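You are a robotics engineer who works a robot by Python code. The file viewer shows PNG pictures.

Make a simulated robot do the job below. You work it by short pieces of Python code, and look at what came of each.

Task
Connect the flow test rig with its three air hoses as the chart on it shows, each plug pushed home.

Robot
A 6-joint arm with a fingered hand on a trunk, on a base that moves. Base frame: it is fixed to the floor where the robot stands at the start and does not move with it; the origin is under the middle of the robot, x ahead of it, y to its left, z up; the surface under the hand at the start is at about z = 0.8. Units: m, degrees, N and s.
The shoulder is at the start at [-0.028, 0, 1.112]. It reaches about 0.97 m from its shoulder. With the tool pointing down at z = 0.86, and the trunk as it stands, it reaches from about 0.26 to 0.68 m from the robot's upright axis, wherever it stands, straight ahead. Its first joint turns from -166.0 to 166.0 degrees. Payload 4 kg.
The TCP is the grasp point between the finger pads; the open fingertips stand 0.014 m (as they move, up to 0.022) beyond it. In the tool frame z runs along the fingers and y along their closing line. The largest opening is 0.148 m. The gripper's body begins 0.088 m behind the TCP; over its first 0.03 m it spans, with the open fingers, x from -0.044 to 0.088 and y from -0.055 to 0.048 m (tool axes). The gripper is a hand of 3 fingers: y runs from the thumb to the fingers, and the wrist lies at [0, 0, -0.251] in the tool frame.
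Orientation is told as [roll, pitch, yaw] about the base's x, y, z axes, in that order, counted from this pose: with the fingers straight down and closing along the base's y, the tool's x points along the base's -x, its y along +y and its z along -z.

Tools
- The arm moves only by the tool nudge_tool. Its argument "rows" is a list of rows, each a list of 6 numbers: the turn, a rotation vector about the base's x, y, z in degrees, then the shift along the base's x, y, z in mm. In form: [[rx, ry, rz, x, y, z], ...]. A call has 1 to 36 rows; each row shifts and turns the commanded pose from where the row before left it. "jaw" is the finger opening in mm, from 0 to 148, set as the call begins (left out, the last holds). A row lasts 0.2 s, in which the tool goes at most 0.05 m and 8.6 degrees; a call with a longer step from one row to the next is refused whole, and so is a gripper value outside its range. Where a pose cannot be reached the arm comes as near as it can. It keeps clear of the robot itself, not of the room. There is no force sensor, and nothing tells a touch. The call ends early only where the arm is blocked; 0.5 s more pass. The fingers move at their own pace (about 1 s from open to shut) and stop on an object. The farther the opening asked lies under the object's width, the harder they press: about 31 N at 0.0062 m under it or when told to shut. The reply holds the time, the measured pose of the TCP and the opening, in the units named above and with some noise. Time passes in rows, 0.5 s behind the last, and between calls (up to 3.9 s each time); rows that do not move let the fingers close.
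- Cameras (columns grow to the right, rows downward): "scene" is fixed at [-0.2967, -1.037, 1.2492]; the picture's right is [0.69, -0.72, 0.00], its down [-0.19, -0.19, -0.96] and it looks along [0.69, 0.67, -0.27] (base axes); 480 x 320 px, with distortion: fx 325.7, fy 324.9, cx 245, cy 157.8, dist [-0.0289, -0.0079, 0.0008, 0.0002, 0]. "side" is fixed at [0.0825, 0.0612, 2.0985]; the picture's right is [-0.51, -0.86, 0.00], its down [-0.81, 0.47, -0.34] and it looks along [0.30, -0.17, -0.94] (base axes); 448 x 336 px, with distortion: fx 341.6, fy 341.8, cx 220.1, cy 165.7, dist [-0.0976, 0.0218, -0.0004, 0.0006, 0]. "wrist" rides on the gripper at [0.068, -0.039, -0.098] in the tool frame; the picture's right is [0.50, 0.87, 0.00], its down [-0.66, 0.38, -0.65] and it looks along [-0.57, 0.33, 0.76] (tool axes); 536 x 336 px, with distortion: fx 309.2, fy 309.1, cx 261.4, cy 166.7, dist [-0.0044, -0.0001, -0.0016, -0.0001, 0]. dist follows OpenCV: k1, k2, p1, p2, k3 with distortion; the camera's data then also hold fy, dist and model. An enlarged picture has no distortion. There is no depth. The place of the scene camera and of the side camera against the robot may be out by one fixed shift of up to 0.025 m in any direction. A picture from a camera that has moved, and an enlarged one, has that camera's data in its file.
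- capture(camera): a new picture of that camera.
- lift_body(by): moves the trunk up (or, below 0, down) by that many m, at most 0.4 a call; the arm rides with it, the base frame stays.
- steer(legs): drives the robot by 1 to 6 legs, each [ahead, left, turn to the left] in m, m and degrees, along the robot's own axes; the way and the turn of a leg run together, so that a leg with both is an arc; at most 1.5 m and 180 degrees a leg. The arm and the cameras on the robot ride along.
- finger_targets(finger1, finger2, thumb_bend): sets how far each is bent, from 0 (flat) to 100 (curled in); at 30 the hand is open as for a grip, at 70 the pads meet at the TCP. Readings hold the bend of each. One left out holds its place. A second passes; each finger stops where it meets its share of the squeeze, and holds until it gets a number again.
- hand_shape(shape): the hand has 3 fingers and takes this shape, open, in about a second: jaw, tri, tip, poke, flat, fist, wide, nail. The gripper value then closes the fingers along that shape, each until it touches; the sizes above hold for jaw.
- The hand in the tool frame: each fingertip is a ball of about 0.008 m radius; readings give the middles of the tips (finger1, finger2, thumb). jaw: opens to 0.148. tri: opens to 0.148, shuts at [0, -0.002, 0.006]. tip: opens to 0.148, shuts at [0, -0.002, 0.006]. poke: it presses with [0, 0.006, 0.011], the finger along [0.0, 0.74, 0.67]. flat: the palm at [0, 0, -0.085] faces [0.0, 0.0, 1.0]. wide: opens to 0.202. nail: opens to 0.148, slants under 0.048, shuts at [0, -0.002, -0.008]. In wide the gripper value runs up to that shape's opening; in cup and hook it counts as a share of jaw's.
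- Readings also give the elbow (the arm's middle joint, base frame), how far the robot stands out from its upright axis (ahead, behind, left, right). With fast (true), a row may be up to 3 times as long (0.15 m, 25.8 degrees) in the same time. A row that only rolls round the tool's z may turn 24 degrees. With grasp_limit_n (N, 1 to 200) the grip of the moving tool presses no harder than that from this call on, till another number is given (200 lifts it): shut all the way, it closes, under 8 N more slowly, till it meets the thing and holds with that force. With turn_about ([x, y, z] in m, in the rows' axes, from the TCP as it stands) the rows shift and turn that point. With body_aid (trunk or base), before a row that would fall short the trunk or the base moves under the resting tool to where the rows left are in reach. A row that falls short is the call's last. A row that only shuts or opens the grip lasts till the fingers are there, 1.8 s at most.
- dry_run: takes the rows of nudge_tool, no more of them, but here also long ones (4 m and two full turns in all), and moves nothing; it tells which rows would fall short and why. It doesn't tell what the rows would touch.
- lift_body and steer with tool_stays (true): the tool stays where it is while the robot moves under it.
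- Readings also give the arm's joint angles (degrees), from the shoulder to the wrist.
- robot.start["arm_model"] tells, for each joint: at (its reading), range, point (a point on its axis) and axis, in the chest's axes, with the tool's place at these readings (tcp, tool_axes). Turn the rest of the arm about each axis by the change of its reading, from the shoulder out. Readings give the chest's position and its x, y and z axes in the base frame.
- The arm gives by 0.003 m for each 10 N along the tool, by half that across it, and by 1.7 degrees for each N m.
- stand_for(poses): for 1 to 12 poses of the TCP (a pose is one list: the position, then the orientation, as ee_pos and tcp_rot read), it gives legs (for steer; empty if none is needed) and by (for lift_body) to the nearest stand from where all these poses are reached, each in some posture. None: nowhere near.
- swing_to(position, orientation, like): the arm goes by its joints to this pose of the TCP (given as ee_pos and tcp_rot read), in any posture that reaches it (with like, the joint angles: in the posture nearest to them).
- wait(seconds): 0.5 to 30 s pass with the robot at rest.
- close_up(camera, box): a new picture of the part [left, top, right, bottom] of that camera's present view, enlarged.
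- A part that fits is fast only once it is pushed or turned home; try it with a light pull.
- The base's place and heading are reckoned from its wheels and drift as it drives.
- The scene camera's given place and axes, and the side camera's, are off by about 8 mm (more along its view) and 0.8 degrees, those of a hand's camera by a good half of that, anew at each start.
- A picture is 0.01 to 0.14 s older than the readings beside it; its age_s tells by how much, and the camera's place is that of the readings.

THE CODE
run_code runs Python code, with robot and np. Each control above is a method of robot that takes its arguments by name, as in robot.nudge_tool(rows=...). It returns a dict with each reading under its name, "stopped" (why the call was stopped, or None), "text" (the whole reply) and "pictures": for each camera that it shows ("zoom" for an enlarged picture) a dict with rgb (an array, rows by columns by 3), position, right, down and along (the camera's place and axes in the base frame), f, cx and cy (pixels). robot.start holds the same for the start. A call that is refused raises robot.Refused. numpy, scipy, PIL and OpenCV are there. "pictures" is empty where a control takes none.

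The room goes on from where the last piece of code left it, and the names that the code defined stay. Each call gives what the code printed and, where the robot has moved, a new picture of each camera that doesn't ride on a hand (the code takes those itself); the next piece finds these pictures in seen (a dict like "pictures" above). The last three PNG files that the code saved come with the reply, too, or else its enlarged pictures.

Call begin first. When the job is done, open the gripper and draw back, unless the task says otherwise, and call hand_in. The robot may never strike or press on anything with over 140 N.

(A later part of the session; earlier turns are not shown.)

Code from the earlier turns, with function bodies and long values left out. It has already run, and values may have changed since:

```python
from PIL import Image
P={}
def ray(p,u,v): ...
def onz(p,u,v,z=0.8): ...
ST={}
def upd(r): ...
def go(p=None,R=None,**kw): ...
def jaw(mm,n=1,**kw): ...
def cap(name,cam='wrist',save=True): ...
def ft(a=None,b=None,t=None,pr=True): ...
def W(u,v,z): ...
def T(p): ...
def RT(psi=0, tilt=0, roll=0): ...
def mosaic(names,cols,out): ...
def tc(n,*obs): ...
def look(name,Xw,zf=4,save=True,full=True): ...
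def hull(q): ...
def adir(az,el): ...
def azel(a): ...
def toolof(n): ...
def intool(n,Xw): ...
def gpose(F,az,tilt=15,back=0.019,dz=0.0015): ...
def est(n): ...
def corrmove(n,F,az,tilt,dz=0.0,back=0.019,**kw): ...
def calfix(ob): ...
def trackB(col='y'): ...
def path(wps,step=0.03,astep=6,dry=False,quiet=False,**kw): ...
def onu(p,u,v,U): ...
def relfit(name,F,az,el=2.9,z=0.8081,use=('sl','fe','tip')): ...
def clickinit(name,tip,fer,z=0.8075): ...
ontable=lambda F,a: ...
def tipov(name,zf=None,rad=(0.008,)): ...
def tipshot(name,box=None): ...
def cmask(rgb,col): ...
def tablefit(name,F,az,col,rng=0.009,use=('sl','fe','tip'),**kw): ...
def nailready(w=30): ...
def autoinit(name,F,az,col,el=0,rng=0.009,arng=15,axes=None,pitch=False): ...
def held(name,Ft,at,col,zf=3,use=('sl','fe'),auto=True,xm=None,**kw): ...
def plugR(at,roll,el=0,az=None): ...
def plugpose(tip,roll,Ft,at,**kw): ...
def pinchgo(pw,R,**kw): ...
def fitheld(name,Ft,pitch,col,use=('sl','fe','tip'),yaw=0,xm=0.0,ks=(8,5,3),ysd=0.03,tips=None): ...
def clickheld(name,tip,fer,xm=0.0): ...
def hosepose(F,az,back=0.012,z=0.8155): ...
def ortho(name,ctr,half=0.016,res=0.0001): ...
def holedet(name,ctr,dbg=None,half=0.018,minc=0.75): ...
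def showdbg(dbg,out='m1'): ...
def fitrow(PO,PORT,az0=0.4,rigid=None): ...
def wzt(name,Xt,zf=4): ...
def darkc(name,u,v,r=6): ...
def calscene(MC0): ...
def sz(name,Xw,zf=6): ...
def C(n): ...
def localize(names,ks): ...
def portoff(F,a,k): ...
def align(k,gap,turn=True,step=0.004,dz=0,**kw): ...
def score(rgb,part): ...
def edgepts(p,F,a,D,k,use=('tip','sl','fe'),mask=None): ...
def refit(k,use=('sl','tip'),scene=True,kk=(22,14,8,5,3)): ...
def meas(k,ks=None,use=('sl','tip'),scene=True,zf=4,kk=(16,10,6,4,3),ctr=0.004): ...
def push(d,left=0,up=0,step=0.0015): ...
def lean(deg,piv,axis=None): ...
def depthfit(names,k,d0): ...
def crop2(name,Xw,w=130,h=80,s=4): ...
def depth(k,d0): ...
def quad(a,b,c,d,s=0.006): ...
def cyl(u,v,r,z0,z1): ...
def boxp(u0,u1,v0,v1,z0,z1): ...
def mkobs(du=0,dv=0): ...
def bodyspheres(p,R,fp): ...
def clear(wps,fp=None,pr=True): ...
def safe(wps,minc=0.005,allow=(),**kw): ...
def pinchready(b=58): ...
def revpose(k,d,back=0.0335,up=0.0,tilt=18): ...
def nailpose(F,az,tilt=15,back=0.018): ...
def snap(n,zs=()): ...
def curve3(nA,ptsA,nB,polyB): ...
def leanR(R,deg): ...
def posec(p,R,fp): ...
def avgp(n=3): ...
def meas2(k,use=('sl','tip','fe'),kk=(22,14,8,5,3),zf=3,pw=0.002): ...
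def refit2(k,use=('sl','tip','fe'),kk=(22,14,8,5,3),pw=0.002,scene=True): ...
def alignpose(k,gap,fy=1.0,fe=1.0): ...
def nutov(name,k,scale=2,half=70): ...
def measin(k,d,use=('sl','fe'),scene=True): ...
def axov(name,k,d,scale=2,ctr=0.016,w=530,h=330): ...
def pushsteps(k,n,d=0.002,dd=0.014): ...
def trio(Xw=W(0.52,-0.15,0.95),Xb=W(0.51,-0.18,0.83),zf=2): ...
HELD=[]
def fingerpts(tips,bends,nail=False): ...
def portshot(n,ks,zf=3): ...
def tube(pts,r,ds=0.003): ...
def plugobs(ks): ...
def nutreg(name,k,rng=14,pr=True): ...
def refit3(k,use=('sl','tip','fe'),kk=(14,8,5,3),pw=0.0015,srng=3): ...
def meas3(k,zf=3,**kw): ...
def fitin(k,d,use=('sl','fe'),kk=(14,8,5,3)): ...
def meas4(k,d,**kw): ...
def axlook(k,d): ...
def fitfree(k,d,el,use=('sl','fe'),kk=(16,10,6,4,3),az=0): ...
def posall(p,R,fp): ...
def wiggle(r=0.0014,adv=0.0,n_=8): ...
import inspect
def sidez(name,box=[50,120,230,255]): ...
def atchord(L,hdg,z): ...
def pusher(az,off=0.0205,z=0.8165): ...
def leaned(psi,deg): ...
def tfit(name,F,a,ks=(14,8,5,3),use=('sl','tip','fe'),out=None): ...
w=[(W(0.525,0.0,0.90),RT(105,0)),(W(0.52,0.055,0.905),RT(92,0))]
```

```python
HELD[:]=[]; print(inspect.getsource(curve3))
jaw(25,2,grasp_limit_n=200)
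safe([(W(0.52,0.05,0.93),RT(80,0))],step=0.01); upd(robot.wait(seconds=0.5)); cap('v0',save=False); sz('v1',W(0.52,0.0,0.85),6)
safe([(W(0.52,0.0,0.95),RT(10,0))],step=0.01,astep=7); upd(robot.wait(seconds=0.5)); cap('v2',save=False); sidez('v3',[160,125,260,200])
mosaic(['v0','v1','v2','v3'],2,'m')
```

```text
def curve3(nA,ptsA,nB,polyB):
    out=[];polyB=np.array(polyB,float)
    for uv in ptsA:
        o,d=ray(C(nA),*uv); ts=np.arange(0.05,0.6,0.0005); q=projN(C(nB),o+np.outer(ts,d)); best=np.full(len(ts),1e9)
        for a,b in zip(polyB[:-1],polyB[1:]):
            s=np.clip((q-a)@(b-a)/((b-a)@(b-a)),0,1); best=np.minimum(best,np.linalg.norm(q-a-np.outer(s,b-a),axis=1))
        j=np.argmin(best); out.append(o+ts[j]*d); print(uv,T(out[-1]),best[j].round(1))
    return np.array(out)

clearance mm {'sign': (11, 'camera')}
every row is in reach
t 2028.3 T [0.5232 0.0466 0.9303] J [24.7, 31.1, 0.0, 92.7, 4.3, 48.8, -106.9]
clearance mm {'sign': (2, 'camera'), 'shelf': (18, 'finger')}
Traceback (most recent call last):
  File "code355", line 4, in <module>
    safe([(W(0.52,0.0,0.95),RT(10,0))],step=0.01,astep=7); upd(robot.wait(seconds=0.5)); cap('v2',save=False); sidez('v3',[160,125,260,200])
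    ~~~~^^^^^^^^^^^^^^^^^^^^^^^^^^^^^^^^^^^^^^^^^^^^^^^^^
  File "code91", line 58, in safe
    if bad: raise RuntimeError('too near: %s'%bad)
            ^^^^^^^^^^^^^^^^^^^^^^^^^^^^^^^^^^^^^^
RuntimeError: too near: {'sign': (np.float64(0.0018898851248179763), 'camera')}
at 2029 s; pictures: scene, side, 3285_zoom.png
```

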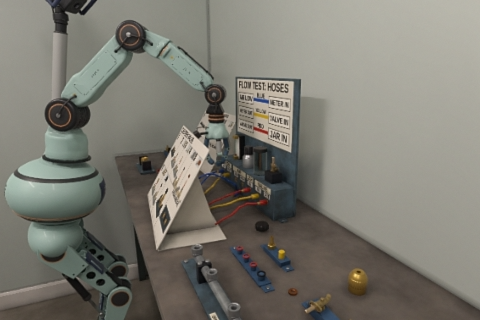

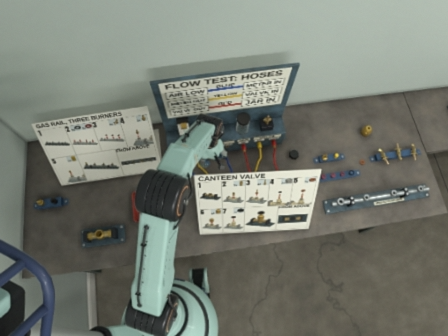

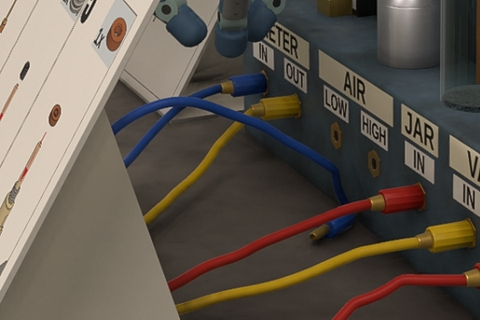

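```python
safe([(W(0.523,0.05,0.925),RT(45,0)),(W(0.52,0.045,0.93),RT(0,0)),(W(0.52,0.01,0.945),RT(0,0))],step=0.01,astep=7); upd(robot.wait(seconds=0.5)); cap('v2',save=False); sidez('v3',[160,125,260,200])
mosaic(['v0','v1','v2','v3'],2,'m')
```

```text
clearance mm {'sign': (7, 'camera'), 'shelf': (24, 'finger')}
every row is in reach
t 2032.4 T [0.522  0.0066 0.9449] J [28.7, 32.3, 0.0, 87.9, 5.1, 52.8, -31.4]
at 2033 s; pictures: scene, side, m.png
```

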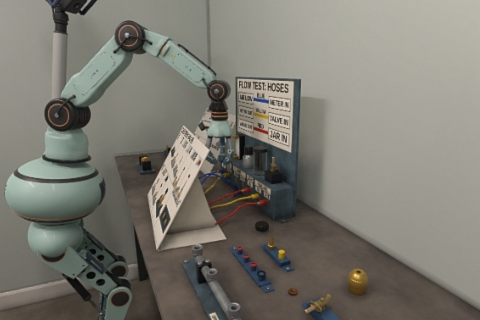

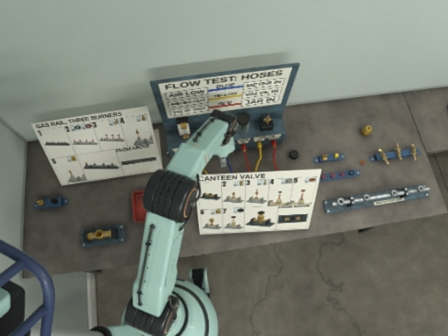

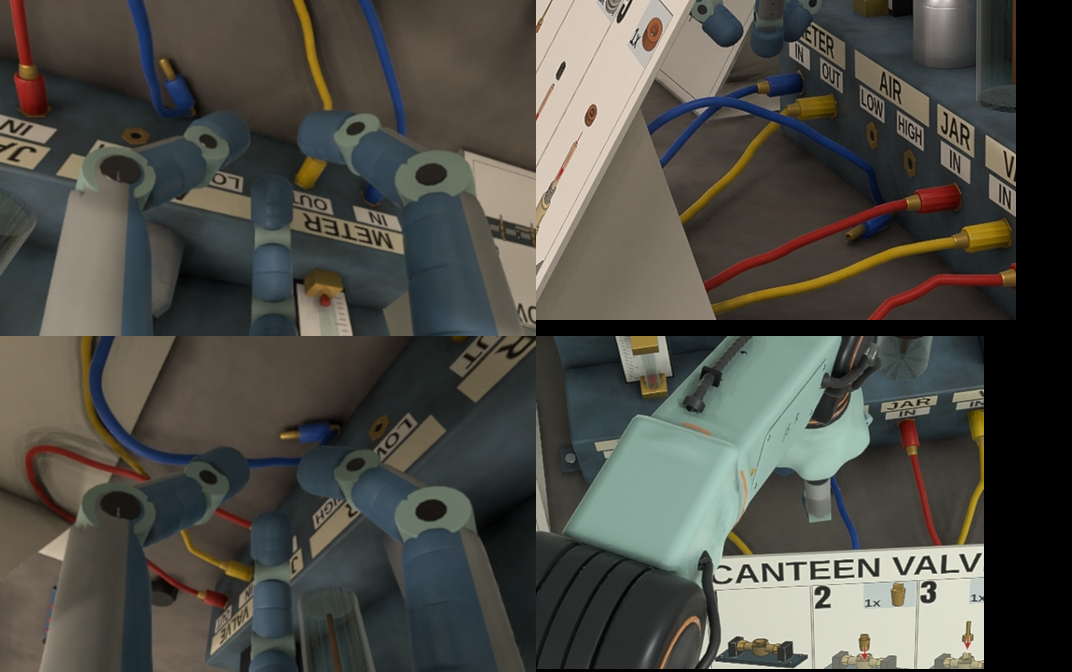

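```python
polyB=[(u-536,v) for u,v in [(650,127),(670,113),(695,104),(720,101),(750,108),(785,123),(820,143),(850,158),(868,167),(874,185),(878,200),(886,218)]]
Q0=curve3('v0',[(133,2),(141,25),(145,50),(150,80),(157,103),(165,113),(190,112)],'v1',polyB)
Q2=curve3('v2',[(u,v-336) for u,v in [(98,385),(112,425),(135,445),(165,457),(255,463),(295,462)]],'v1',polyB)
tc('tip',('v0',164,62),('v1',849-536,237),('v2',282,436-336))
print('face bottom',T(onz(C('v0'),100,88)),T(onz(C('v0'),260,133)))
```

```text
(133, 2) [ 0.4902 -0.0227  0.8985] 0.1
(141, 25) [ 0.4999 -0.0203  0.8932] 0.0
(145, 50) [ 0.5136 -0.0195  0.8855] 0.2
(150, 80) [ 0.5376 -0.0191  0.8686] 0.1
(157, 103) [ 0.5736 -0.0198  0.8338] 0.1
(165, 113) [ 0.5711 -0.0114  0.8466] 0.0
(190, 112) [0.5868 0.0025 0.8122] 0.0
(98, 49) [ 0.4313 -0.0122  0.8909] 5.3
(112, 89) [ 0.4443 -0.0236  0.901 ] 0.3
(135, 109) [ 0.458  -0.0259  0.9054] 0.1
(165, 121) [ 0.4737 -0.0253  0.9052] 0.3
(255, 127) [ 0.5248 -0.0206  0.878 ] 0.2
(295, 126) [ 0.5555 -0.0176  0.8571] 0.1
tip [ 0.5536 -0.0253  0.8078] [0.0016, 0.0005, 0.0016]
face bottom [ 0.5977 -0.0711  0.8   ] [0.5946 0.0649 0.8   ]
at 2033 s; pictures: none, as the robot has not moved
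```

```python
safe([(W(0.52,0.01,0.965),RT(0,0))],step=0.01)
nailready(31); cap('n0',save=False)
for b in (62,66,70,74,78,84):
    ft(b,b); 
    if b in (66,74,84): cap('n%d'%b,save=False)
mosaic(['n0','n66','n74','n84'],2,'m')
```

```text
every row is in reach
t 2033.7 T [0.524  0.008  0.9654] J [28.8, 30.7, 0.0, 87.0, 4.9, 55.2, -31.1]
[67.0, 67.0, 100.0] [[0.0197, 0.012, -0.0088], [-0.0199, 0.012, -0.0078], [-0.0002, 0.028, -0.0387]]
(62, 62, None) 0.0367 [63.0, 63.0, 100.0] [[0.0189, 0.0113, 0.0052], [-0.0195, 0.011, 0.0052], [0.0003, 0.0277, -0.0402]] None
(66, 66, None) 0.0353 [66.0, 66.0, 100.0] [[0.0131, 0.0074, 0.0054], [-0.0128, 0.0077, 0.0062], [-0.0005, 0.0289, -0.0386]] None
(70, 70, None) 0.0369 [70.0, 69.0, 100.0] [[0.0069, 0.0046, 0.0055], [-0.0079, 0.0035, 0.0064], [0.0001, 0.0283, -0.0392]] None
(74, 74, None) 0.0358 [72.0, 72.0, 100.0] [[0.0057, 0.0006, 0.0027], [-0.0066, 0.0006, 0.0025], [0.0001, 0.0283, -0.0392]] None
(78, 78, None) 0.0346 [73.0, 73.0, 100.0] [[0.0048, -0.0004, 0.0008], [-0.0053, -0.001, -0.0002], [0.0001, 0.0283, -0.0392]] None
(84, 84, None) 0.0343 [75.0, 75.0, 100.0] [[0.0058, -0.0042, -0.0037], [-0.0053, -0.0055, -0.0039], [0.0002, 0.0278, -0.0407]] None
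at 2047 s; pictures: scene, side, m.png
```

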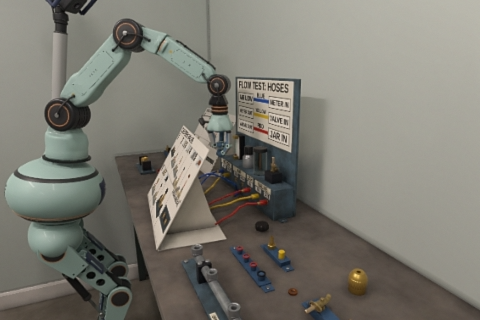

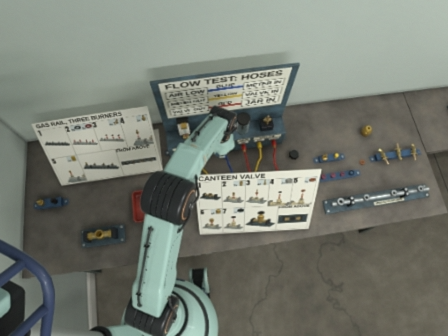

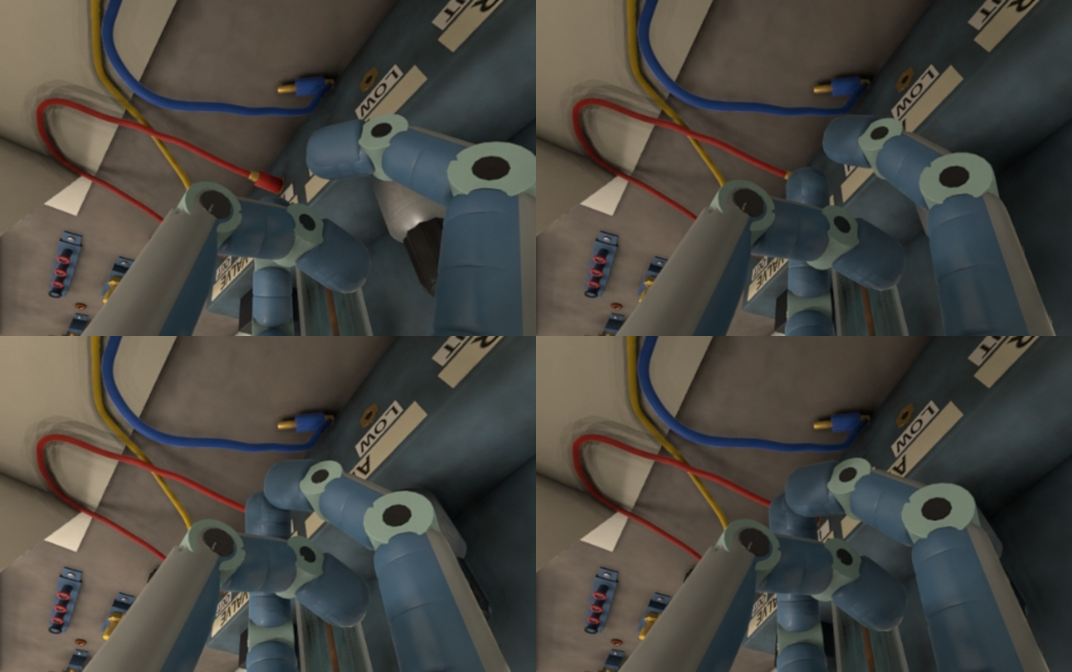

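```python
ft(62,62); upd(robot.hand_shape(shape='tip')); ft(50,50,None,pr=False); ft(None,None,100,pr=False); ft(62,62); upd(robot.wait(seconds=0.5)); print(ST['r']['fingertips'],ST['r']['shape'])
G2=np.array([0,0.005,0.006]); Rg=RT(3,8); hp=W(0.551,-0.0185,0.8603); pg=hp-Rg@G2
safe([(W(0.53,-0.0185,0.925),Rg),(pg+Rg@np.array([0,0,-0.028]),Rg)],step=0.008); e=avgp(2)-ST['cp']; print(T(e)); clear([(pg,Rg)])
cap('v0',save=False); sz('v1',W(0.54,-0.01,0.86),6); mosaic(['v0','v1'],2,'m')
```

```text
(62, 62, None) 0.0368 [62.0, 62.0, 100.0] [[0.0193, 0.0115, 0.0065], [-0.0204, 0.012, 0.0057], [-0.0003, 0.0279, -0.0394]] None
(62, 62, None) 0.0378 [62.0, 62.0, 100.0] [[0.0201, 0.0115, 0.0064], [-0.0205, 0.0113, 0.0063], [-0.0009, 0.0274, -0.0406]] None
[[0.0201, 0.0115, 0.0064], [-0.0205, 0.0113, 0.0063], [-0.0005, 0.0275, -0.0381]] fingers
clearance mm {'rig': (21, 'finger')}
every row is in reach
t 2056.5 T [ 0.5447 -0.0211  0.8941] J [31.7, 37.7, 0.0, 88.3, 13.3, 41.3, -43.4]
[ 0.0032 -0.0021  0.001 ]
clearance mm {'rig': (10, 'finger'), 'shelf': (23, 'finger')}
at 2057 s; pictures: scene, side, m.png
```

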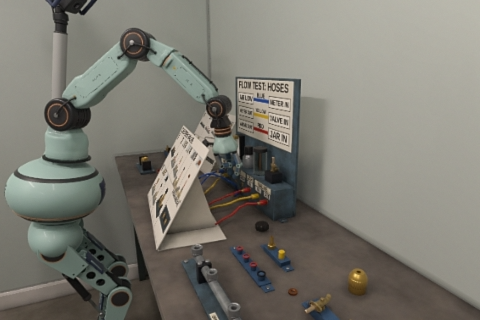

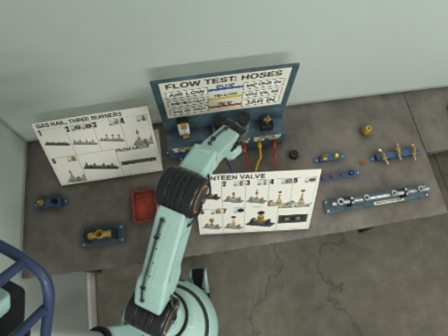

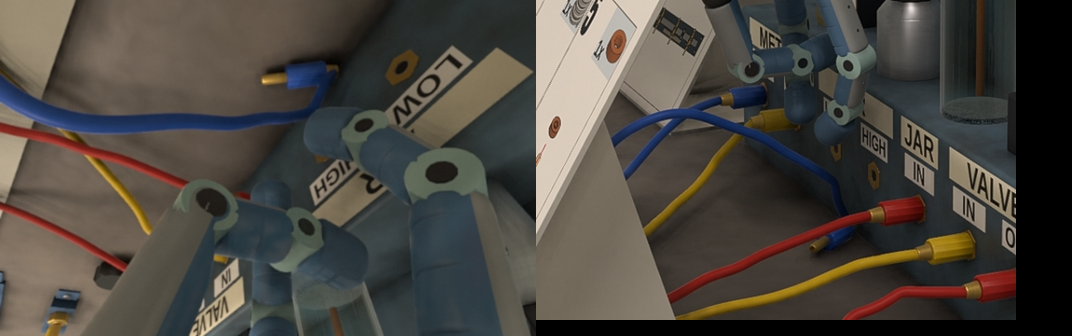

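```python
polyB=[(u-536,v) for u,v in [(640,120),(665,112),(690,113),(720,122),(750,137),(780,153),(810,168),(830,178),(835,195),(840,212)]]
Q0=curve3('v0',[(100,123),(160,123),(220,123),(260,121),(290,118),(308,112)],'v1',polyB)
Qt=np.array([T(q) for q in Q0]); o_=np.argsort(Qt[:,0]); hp=W(0.553,np.interp(0.553,Qt[o_,0],Qt[o_,1]),np.interp(0.553,Qt[o_,0],Qt[o_,2])-0.001); pg=hp-Rg@G2; print(T(hp))
go(pg-e,Rg,step=0.004); print(T(avgp(2)-pg)); ft(65,65)
wzt('g0',[0,0.008,0.008],2.5); sz('g1',W(0.54,-0.01,0.86),6); mosaic(['g0_f','g0','g1'],2,'m')
```

```text
(100, 123) [ 0.4767 -0.0246  0.9047] 0.3
(160, 123) [ 0.4936 -0.0219  0.8971] 0.3
(220, 123) [ 0.5168 -0.0214  0.8828] 0.1
(260, 121) [ 0.5378 -0.0205  0.8688] 0.0
(290, 118) [ 0.569  -0.0286  0.8355] 0.0
(308, 112) [ 0.5702 -0.0158  0.8448] 0.0
[ 0.553  -0.0245  0.8516]
t 2059.7 T [ 0.5487 -0.024   0.8578] J [31.3, 41.8, 0.0, 87.3, 14.1, 38.2, -44.1]
[0.0014 0.0008 0.0011]
(65, 65, None) 0.0358 [65.0, 65.0, 100.0] [[0.0151, 0.0093, 0.0062], [-0.0144, 0.0087, 0.0063], [-0.0005, 0.0275, -0.0381]] None
at 2062 s; pictures: scene, side, m.png
```

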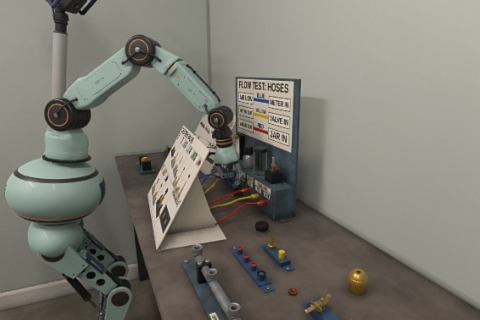

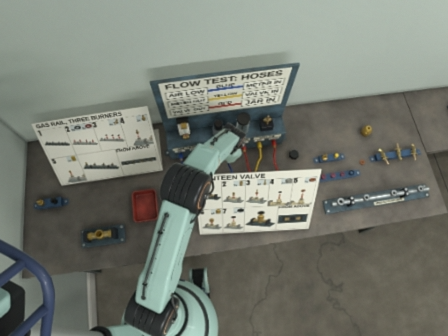

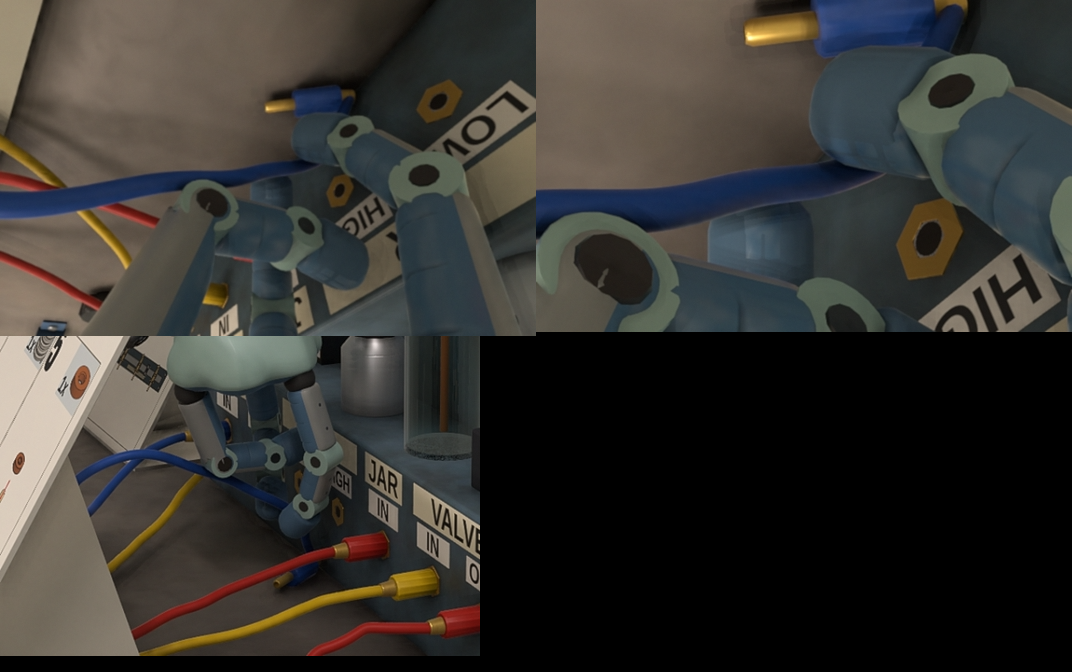

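```python
ft(68,68); wzt('g0',[0,0.008,0.008],2.5); ft(72,72); wzt('g1',[0,0.008,0.008],2.5)
go(ST['cp']+W(-0.015,0.005,0.02),None,step=0.005); go(ST['cp']+W(-0.01,0.005,0.03),None,step=0.005); upd(robot.wait(seconds=1))
cap('g2',save=False); sz('g3',W(0.53,-0.01,0.87),6); mosaic(['g0','g1','g2','g3'],2,'m'); print(ST['r']['fingertips'],ST['r']['bend'])
```

```text
(68, 68, None) 0.0359 [67.0, 68.0, 100.0] [[0.011, 0.0057, 0.0061], [-0.0096, 0.0056, 0.0066], [-0.0005, 0.0275, -0.0381]] None
(72, 72, None) 0.0379 [69.0, 70.0, 100.0] [[0.0094, 0.0034, 0.0066], [-0.0087, 0.0026, 0.0055], [0.0002, 0.0279, -0.04]] None
t 2065.2 T [ 0.5313 -0.0208  0.8769] J [32.1, 38.0, 0.0, 91.4, 14.4, 38.1, -45.2]
t 2067.1 T [ 0.5208 -0.0143  0.9089] J [32.4, 33.6, 0.0, 93.7, 13.9, 40.1, -44.7]
[[0.0094, 0.0034, 0.0066], [-0.0087, 0.0026, 0.0055], [-0.0003, 0.0282, -0.0403]] [69.0, 70.0, 100.0]
at 2069 s; pictures: scene, side, m.png
```

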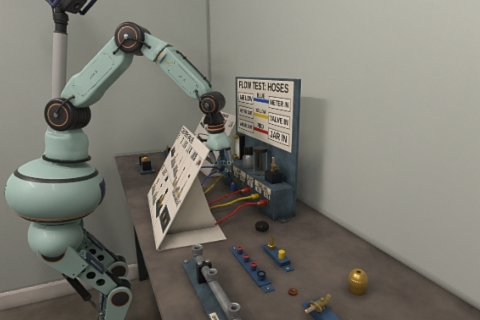

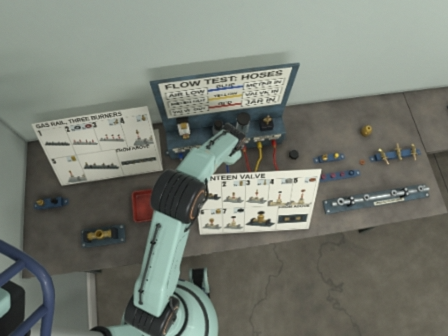

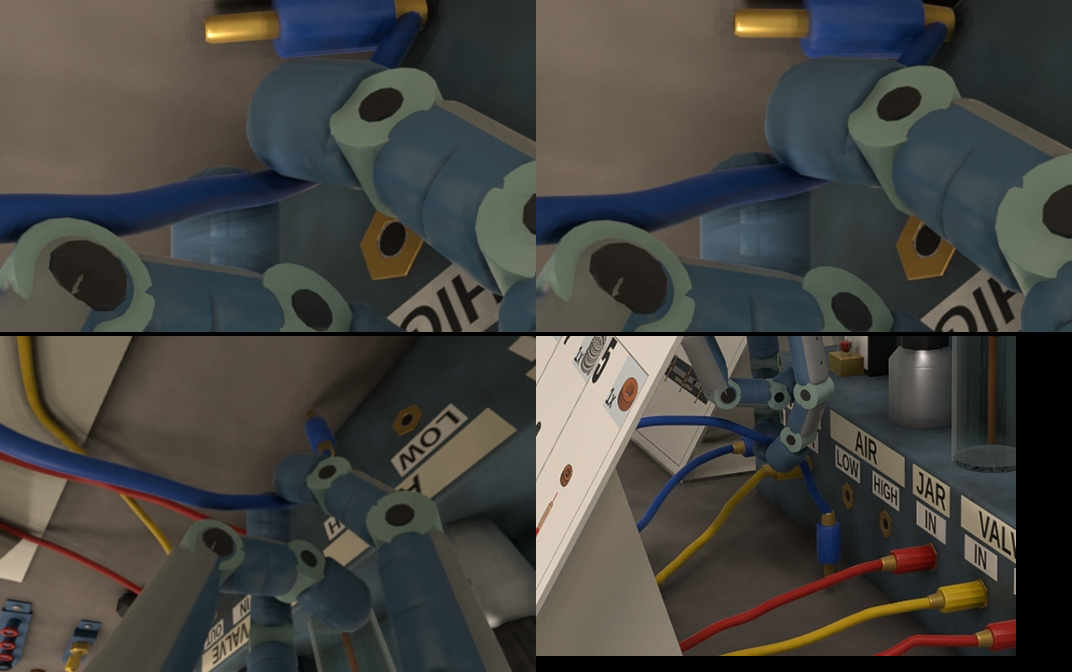

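```python
def g2(u,v,z,tilt,psi=3): R=RT(psi,tilt); return W(u,v,z)-R@G2-e,R
wB=[g2(0.50,-0.02,0.875,2),g2(0.48,-0.025,0.84,-3),g2(0.472,-0.03,0.8125,-6)]
wB2=[g2(0.46,-0.04,0.822,-12),g2(0.435,-0.05,0.826,-20)]
clear([(p_+e,R_) for p_,R_ in wB]); clear([(p_+e,R_) for p_,R_ in wB+wB2]); path(wB+wB2,dry=True)
def signpos(nm):
    r=robot.close_up(camera='side',box=[185,160,335,245]); P[nm]=r['pictures']['zoom']
signpos('sg0')
path(wB[:2],step=0.005); cap('g0',save=False); sz('g1',W(0.50,-0.02,0.84),6)
path(wB[2:],step=0.004); cap('g2',save=False); sz('g3',W(0.50,-0.02,0.84),6)
mosaic(['g0','g1','g2','g3'],2,'m'); print(ST['r']['fingertips'],ST['r']['bend'])
```

```text
clearance mm {'sign': (5, 'camera')}
clearance mm {'sign': (5, 'camera')}
every row is in reach
t 2072.9 T [ 0.4757 -0.0256  0.8453] J [32.6, 40.2, 0.0, 93.3, 4.0, 41.8, -38.2]
t 2074.9 T [ 0.4683 -0.0309  0.8194] J [32.3, 44.1, 0.0, 90.8, 1.4, 42.8, -36.2]
[[0.0094, 0.0034, 0.0066], [-0.0087, 0.0026, 0.0055], [-0.0004, 0.0286, -0.0396]] [69.0, 70.0, 100.0]
at 2075 s; pictures: scene, side, m.png
```

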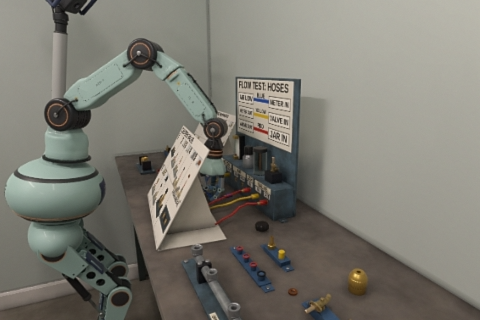

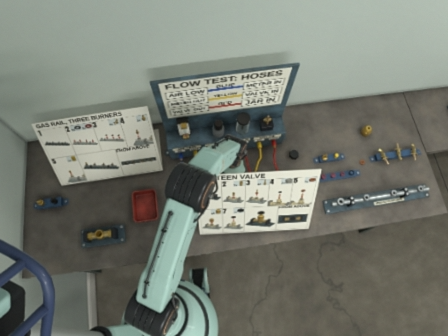

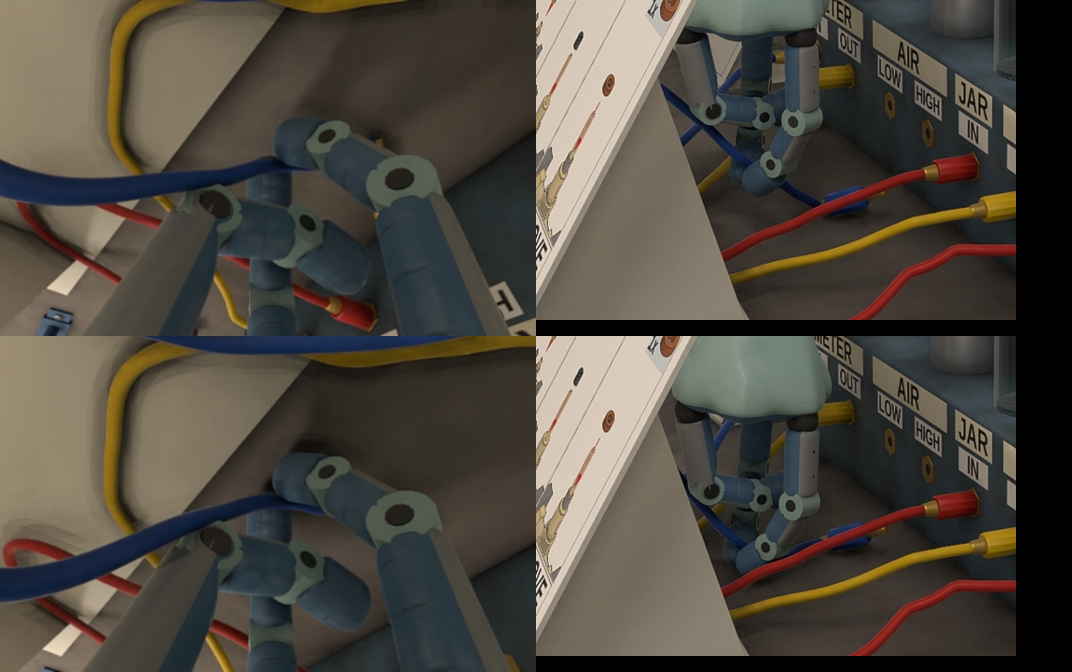

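```python
path(wB2,step=0.004,astep=2); upd(robot.wait(seconds=2)); cap('g0',save=False); sz('g1',W(0.48,-0.02,0.84),5); print(ST['r']['fingertips'],ST['r']['bend'])
signpos('sg1'); mosaic(['g0','g1','sg0','sg1'],2,'m')
```

```text
t 2077.8 T [ 0.4324 -0.0497  0.8324] J [32.6, 47.2, 0.0, 83.7, -8.2, 58.4, -30.2]
[[0.0094, 0.0034, 0.0066], [-0.0087, 0.0026, 0.0055], [-0.0001, 0.028, -0.0396]] [69.0, 70.0, 100.0]
at 2080 s; pictures: scene, side, m.png
```

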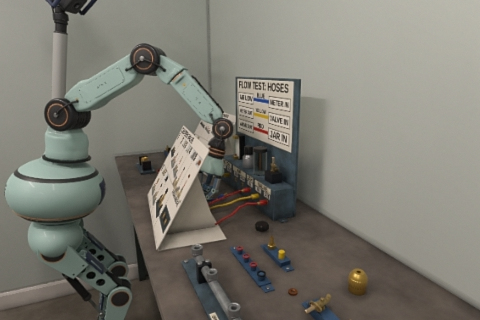

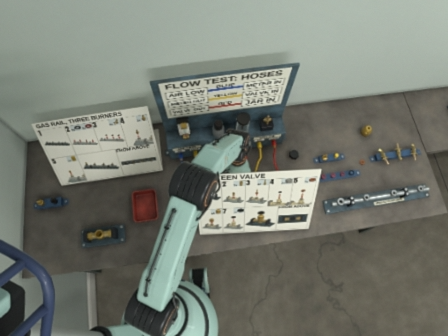

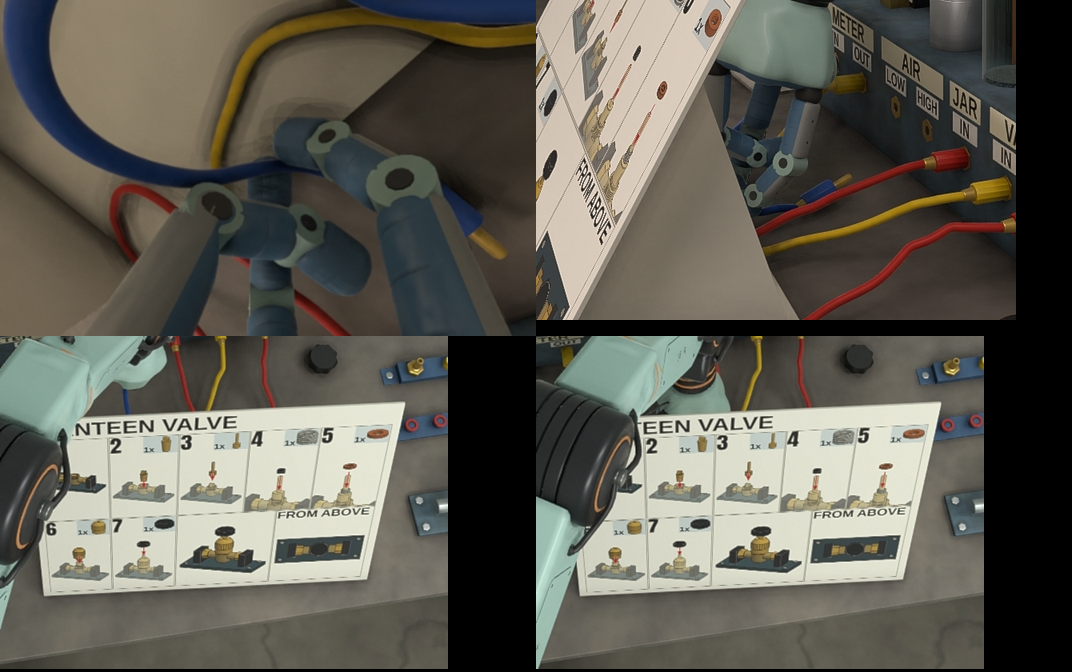

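```python
wC=[g2(0.455,-0.04,0.85,-12),g2(0.48,-0.025,0.88,-3),g2(0.505,-0.012,0.895,3)]
clear([(p_+e,R_) for p_,R_ in wC]); path(wC,step=0.005,astep=2); upd(robot.wait(seconds=1.5))
cap('g0',save=False); sz('g1',W(0.53,-0.01,0.86),6); print(ST['r']['fingertips'],ST['r']['bend']); mosaic(['g0','g1'],2,'m')
```

```text
clearance mm {'sign': (8, 'camera')}
t 2084.9 T [ 0.5001 -0.014   0.9013] J [32.2, 33.7, 0.0, 94.4, 9.0, 42.6, -41.1]
[[0.0094, 0.0034, 0.0066], [-0.0087, 0.0026, 0.0055], [0.0, 0.029, -0.0394]] [69.0, 70.0, 100.0]
at 2086 s; pictures: scene, side, m.png
```

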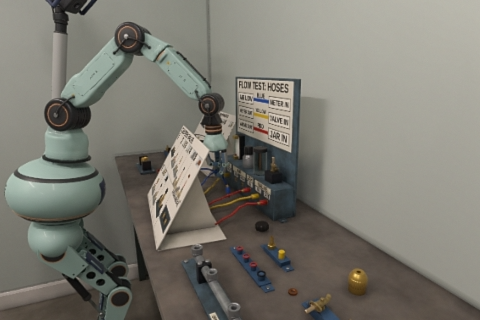

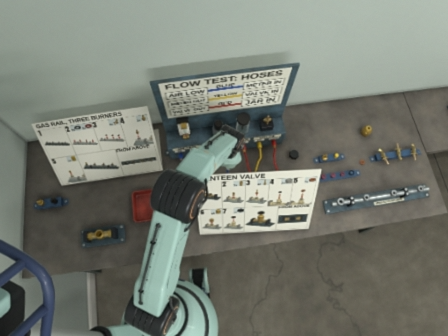

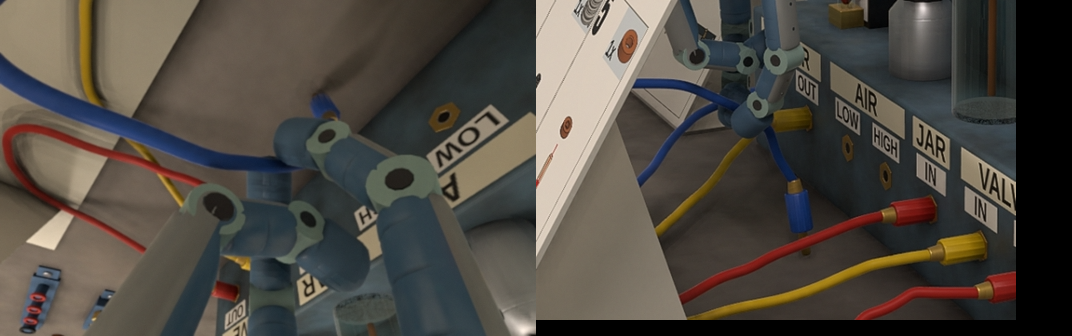

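```python
wD=[g2(0.512,-0.010,0.908,5),g2(0.535,-0.008,0.906,6)]
clear([(p_+e,R_) for p_,R_ in wD]); path(wD,step=0.004,astep=2); upd(robot.wait(seconds=1.5)); sz('g0',W(0.55,-0.005,0.85),6)
wE=[g2(0.535,-0.008,0.895,6),g2(0.522,-0.008,0.888,5),g2(0.507,-0.008,0.872,3),g2(0.492,-0.008,0.85,0),g2(0.482,-0.009,0.828,-2),g2(0.478,-0.010,0.8115,-3)]
clear([(p_+e,R_) for p_,R_ in wE])
path(wE[:3],step=0.004,astep=2); sz('g1',W(0.54,-0.005,0.84),6)
path(wE[3:],step=0.004,astep=2); upd(robot.wait(seconds=0.5)); cap('g2',save=False); sz('g3',W(0.54,-0.005,0.82),6)
mosaic(['g0','g1','g2','g3'],2,'m'); print(ST['r']['fingertips'],ST['r']['bend'])
```

```text
t 2088.9 T [ 0.5292 -0.0091  0.9111] J [31.0, 34.2, 0.0, 91.4, 11.2, 42.5, -41.3]
clearance mm {'sign': (9, 'camera')}
t 2093.9 T [ 0.5    -0.0085  0.8793] J [31.5, 35.7, 0.0, 94.9, 9.2, 40.2, -40.8]
t 2097.9 T [ 0.4742 -0.0109  0.8194] J [31.3, 42.1, 0.0, 94.9, 4.7, 38.3, -37.6]
[[0.0094, 0.0034, 0.0066], [-0.0083, 0.003, 0.005], [0.0, 0.0283, -0.04]] [69.0, 70.0, 100.0]
at 2098 s; pictures: scene, side, m.png
```

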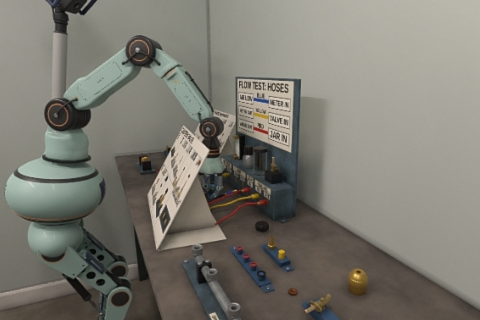

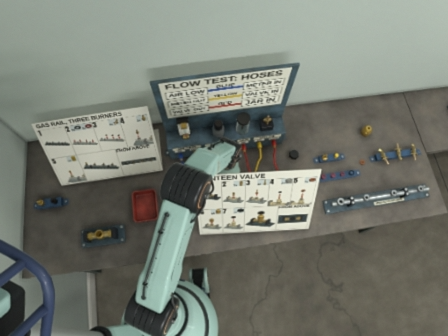

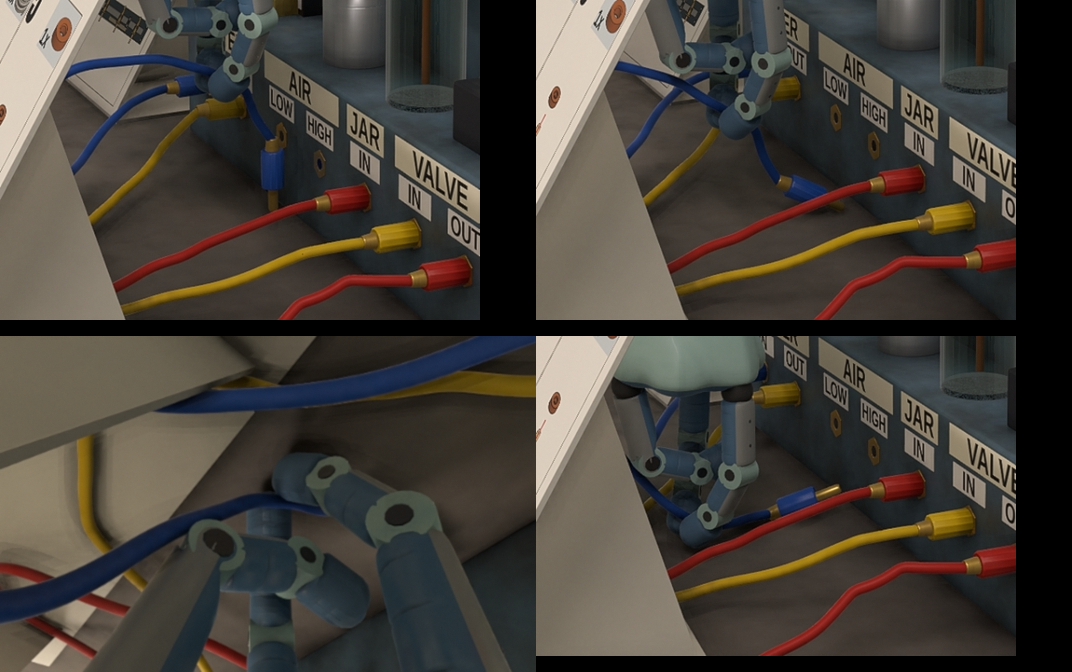

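```python
def scfit(name,pv_px,tip_px,zp=0.805):
    c=C(name); pv=onz(c,*pv_px,zp); o,d=ray(c,*tip_px); ts=np.arange(0.8,2.0,0.0002); Q=o+np.outer(ts,d); L=np.linalg.norm(Q-pv,axis=1)
    print('pivot',T(pv),'min L',L.min().round(4))
    for j in np.where(np.diff(np.sign(L-0.048))!=0)[0]: print('  tip',T(Q[j]),np.round(azel((Q[j]-pv)/0.048),1))
    return pv
pv=scfit('g3',(772-536,513-336),(839-536,489-336)); pv=scfit('g3',(772-536,513-336),(839-536,489-336),0.807)
Image.fromarray(P['g3']['rgb'][110:230,170:350]).resize((1080,720),Image.LANCZOS).save('m.png'); print(T(avgp(2)),T(ST['cp']))
```

```text
pivot [0.5398 0.0089 0.805 ] min L 0.0446
  tip [ 0.5744 -0.0178  0.825 ] [-37.7  24.6]
  tip [0.587  0.0131 0.8125] [5. 9.]
pivot [0.538  0.0041 0.807 ] min L 0.0444
  tip [ 0.5722 -0.023   0.8271] [-38.4  24.7]
  tip [0.5853 0.0087 0.8143] [5.6 8.7]
[ 0.4742 -0.0109  0.8195] [ 0.4701 -0.0081  0.8168]
at 2099 s; pictures: scene, side, m.png
```

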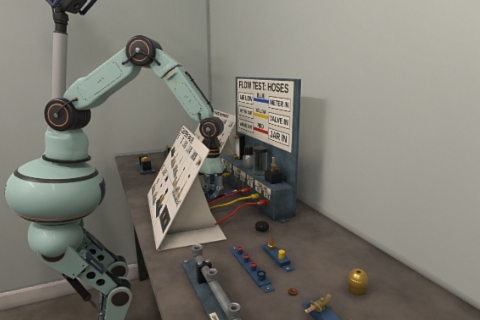

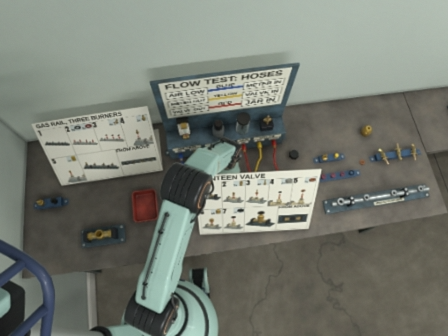

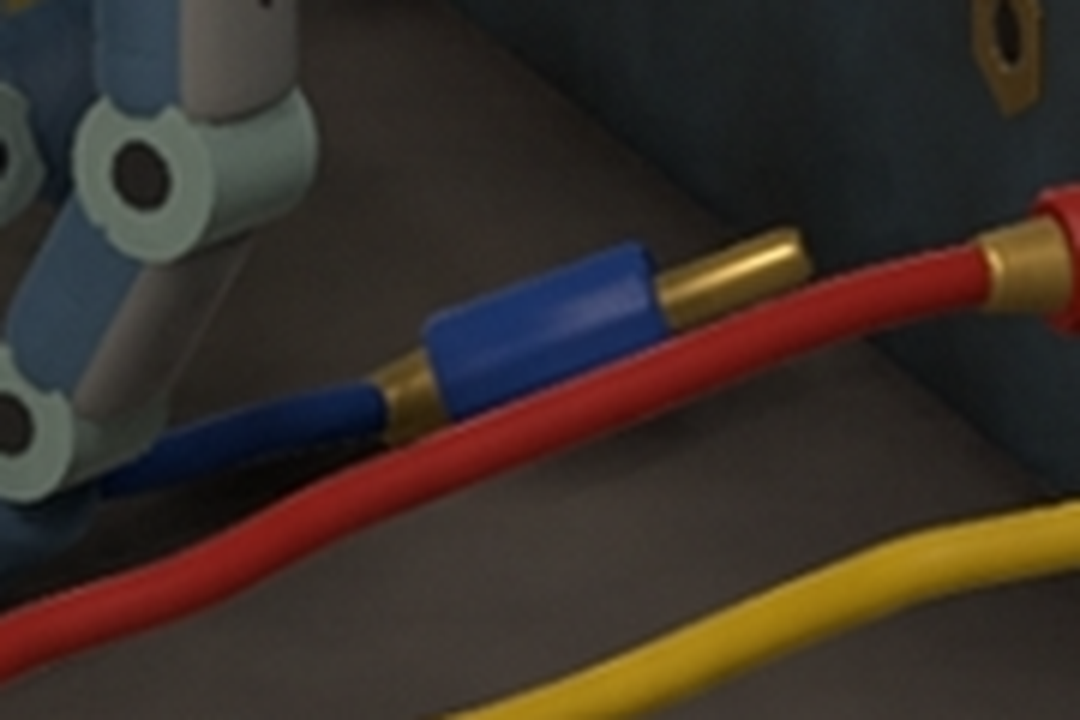

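```python
e=avgp(2)-ST['cp']; print(T(e))
pvt=np.array([0.546,0.006,0.805])
wF=[g2(0.486,-0.009,0.8135,-2)]
for ang,r_,v_,t_ in ((20,0.0615,-0.006,0),(32,0.0605,-0.003,2),(42,0.059,-0.001,4)):
    wF.append(g2(pvt[0]-r_*np.cos(np.radians(ang)),v_,pvt[2]+r_*np.sin(np.radians(ang)),t_))
clear([(p_+e,R_) for p_,R_ in wF])
for i,w_ in enumerate(wF):
    path([w_],step=0.002,astep=1); upd(robot.wait(seconds=0.5)); sz('g%d'%i,W(0.54,-0.005,0.82),6)
mosaic(['g0','g1','g2','g3'],2,'m'); cap('h0'); print(ST['r']['fingertips'],ST['r']['bend'])
```

```text
[ 0.0041 -0.0028  0.0027]
clearance mm {'sign': (11, 'camera')}
t 2101.7 T [ 0.4807 -0.0076  0.8206] J [30.7, 42.2, 0.0, 94.4, 4.7, 38.2, -37.1]
t 2104.1 T [ 0.4823 -0.0047  0.8331] J [31.0, 40.0, 0.0, 96.5, 7.1, 36.5, -39.3]
t 2106.5 T [ 0.4871 -0.0011  0.8429] J [31.1, 38.5, 0.0, 97.4, 9.3, 35.8, -41.1]
t 2108.5 T [0.4954 0.0006 0.8475] J [31.1, 37.8, 0.0, 97.8, 11.7, 34.8, -43.1]
[[0.0094, 0.0034, 0.0066], [-0.0081, 0.003, 0.005], [0.0003, 0.0285, -0.0374]] [69.0, 70.0, 100.0]
at 2109 s; pictures: scene, side, m.png, h0.png
```

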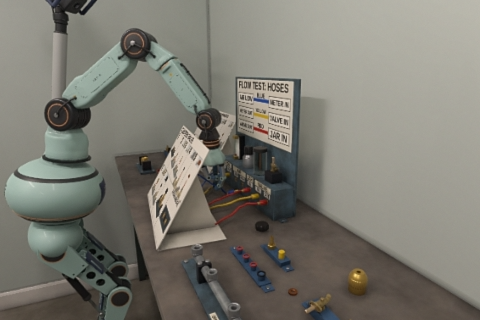

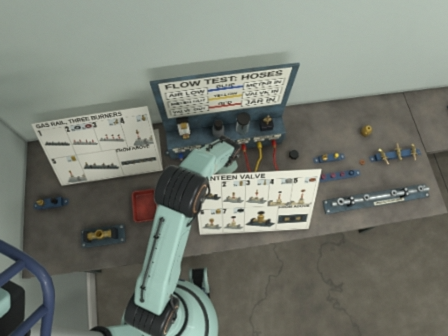

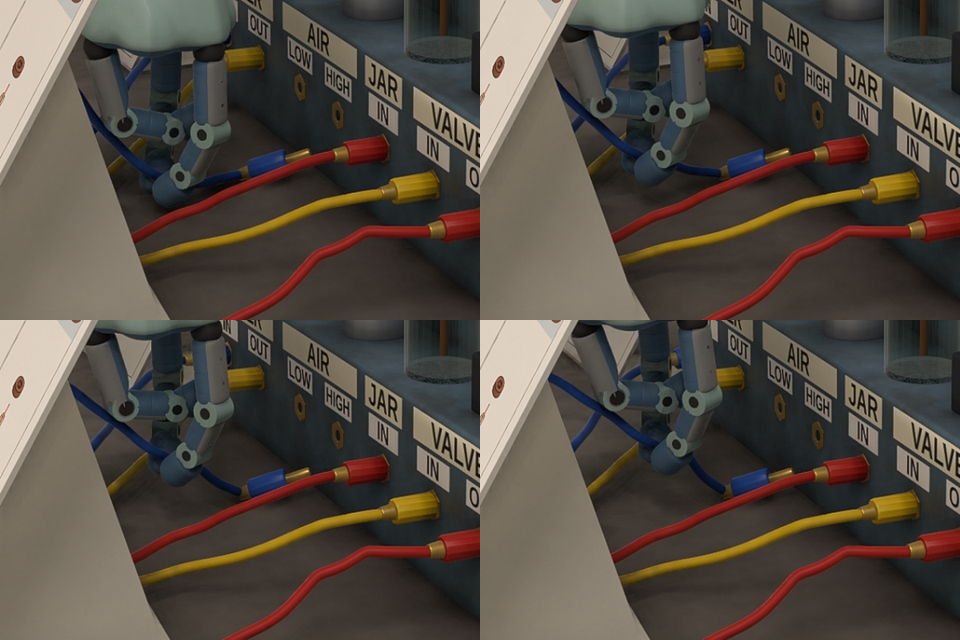

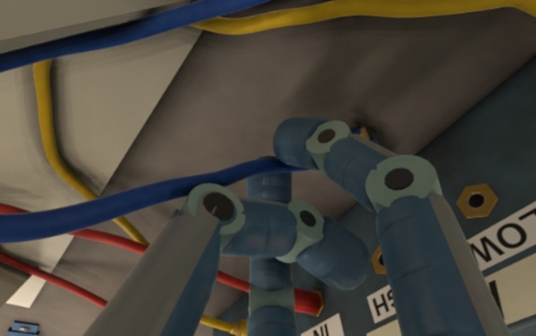

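```python
for i,b in enumerate((67.5,65,62,58)):
    ft(b,b,pr=False); upd(robot.wait(seconds=0.7)); sz('g%d'%i,W(0.54,-0.005,0.82),6)
    if i==1: cap('h1',save=False)
mosaic(['g0','g1','g2','g3'],2,'m'); cap('h0',save=False); mosaic(['h1','h0'],2,'m1')
```

```text
at 2116 s; pictures: scene, side, m.png, m1.png
```

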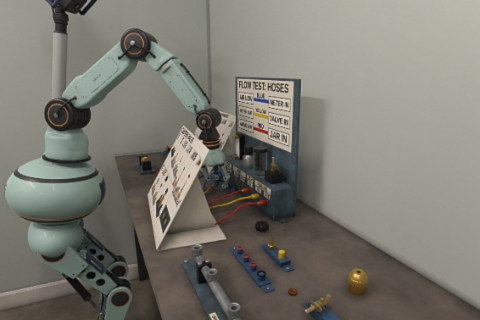

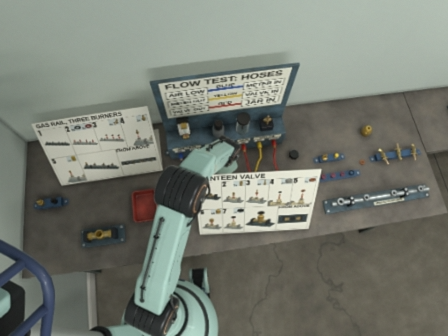

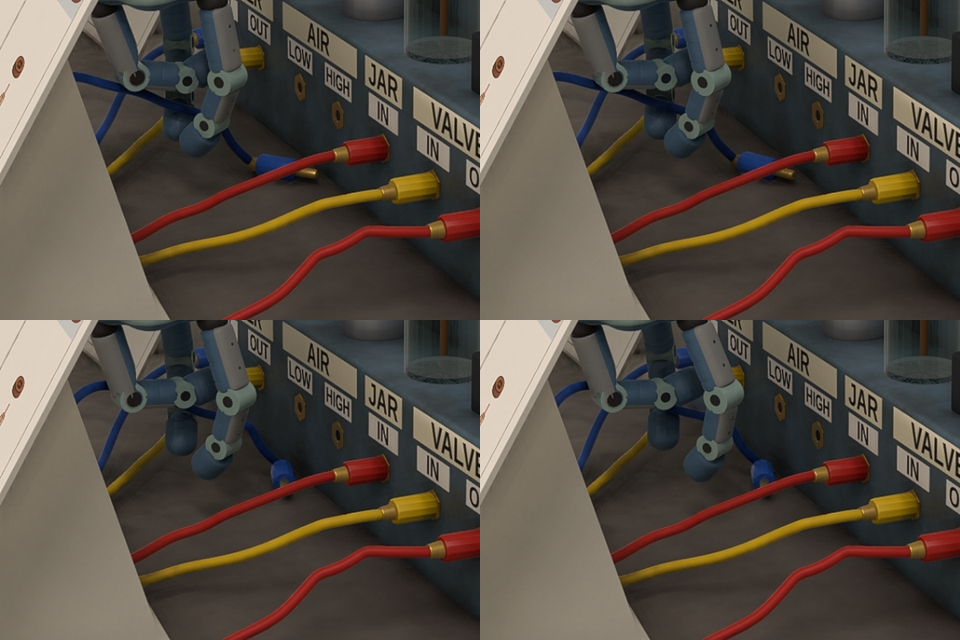

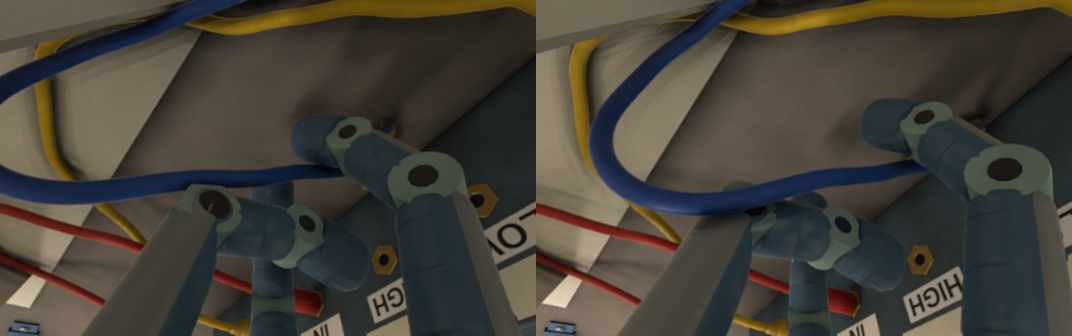

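```python
safe([(ST['cp']+W(0.01,-0.004,0.04),None),(W(0.52,0.0,0.94),RT(3,3))],step=0.005); upd(robot.wait(seconds=2))
cap('v0',save=False); sz('v1',W(0.54,0.0,0.85),6); look('v2',W(0.575,0.0,0.825),3,save=False); mosaic(['v0','v1','v2'],2,'m')
```

```text
clearance mm {'sign': (22, 'wrist')}
every row is in reach
t 2120.8 T [ 0.5244 -0.0022  0.9433] J [30.3, 31.8, 0.0, 89.6, 7.8, 49.1, -37.9]
at 2123 s; pictures: scene, side, m.png
```

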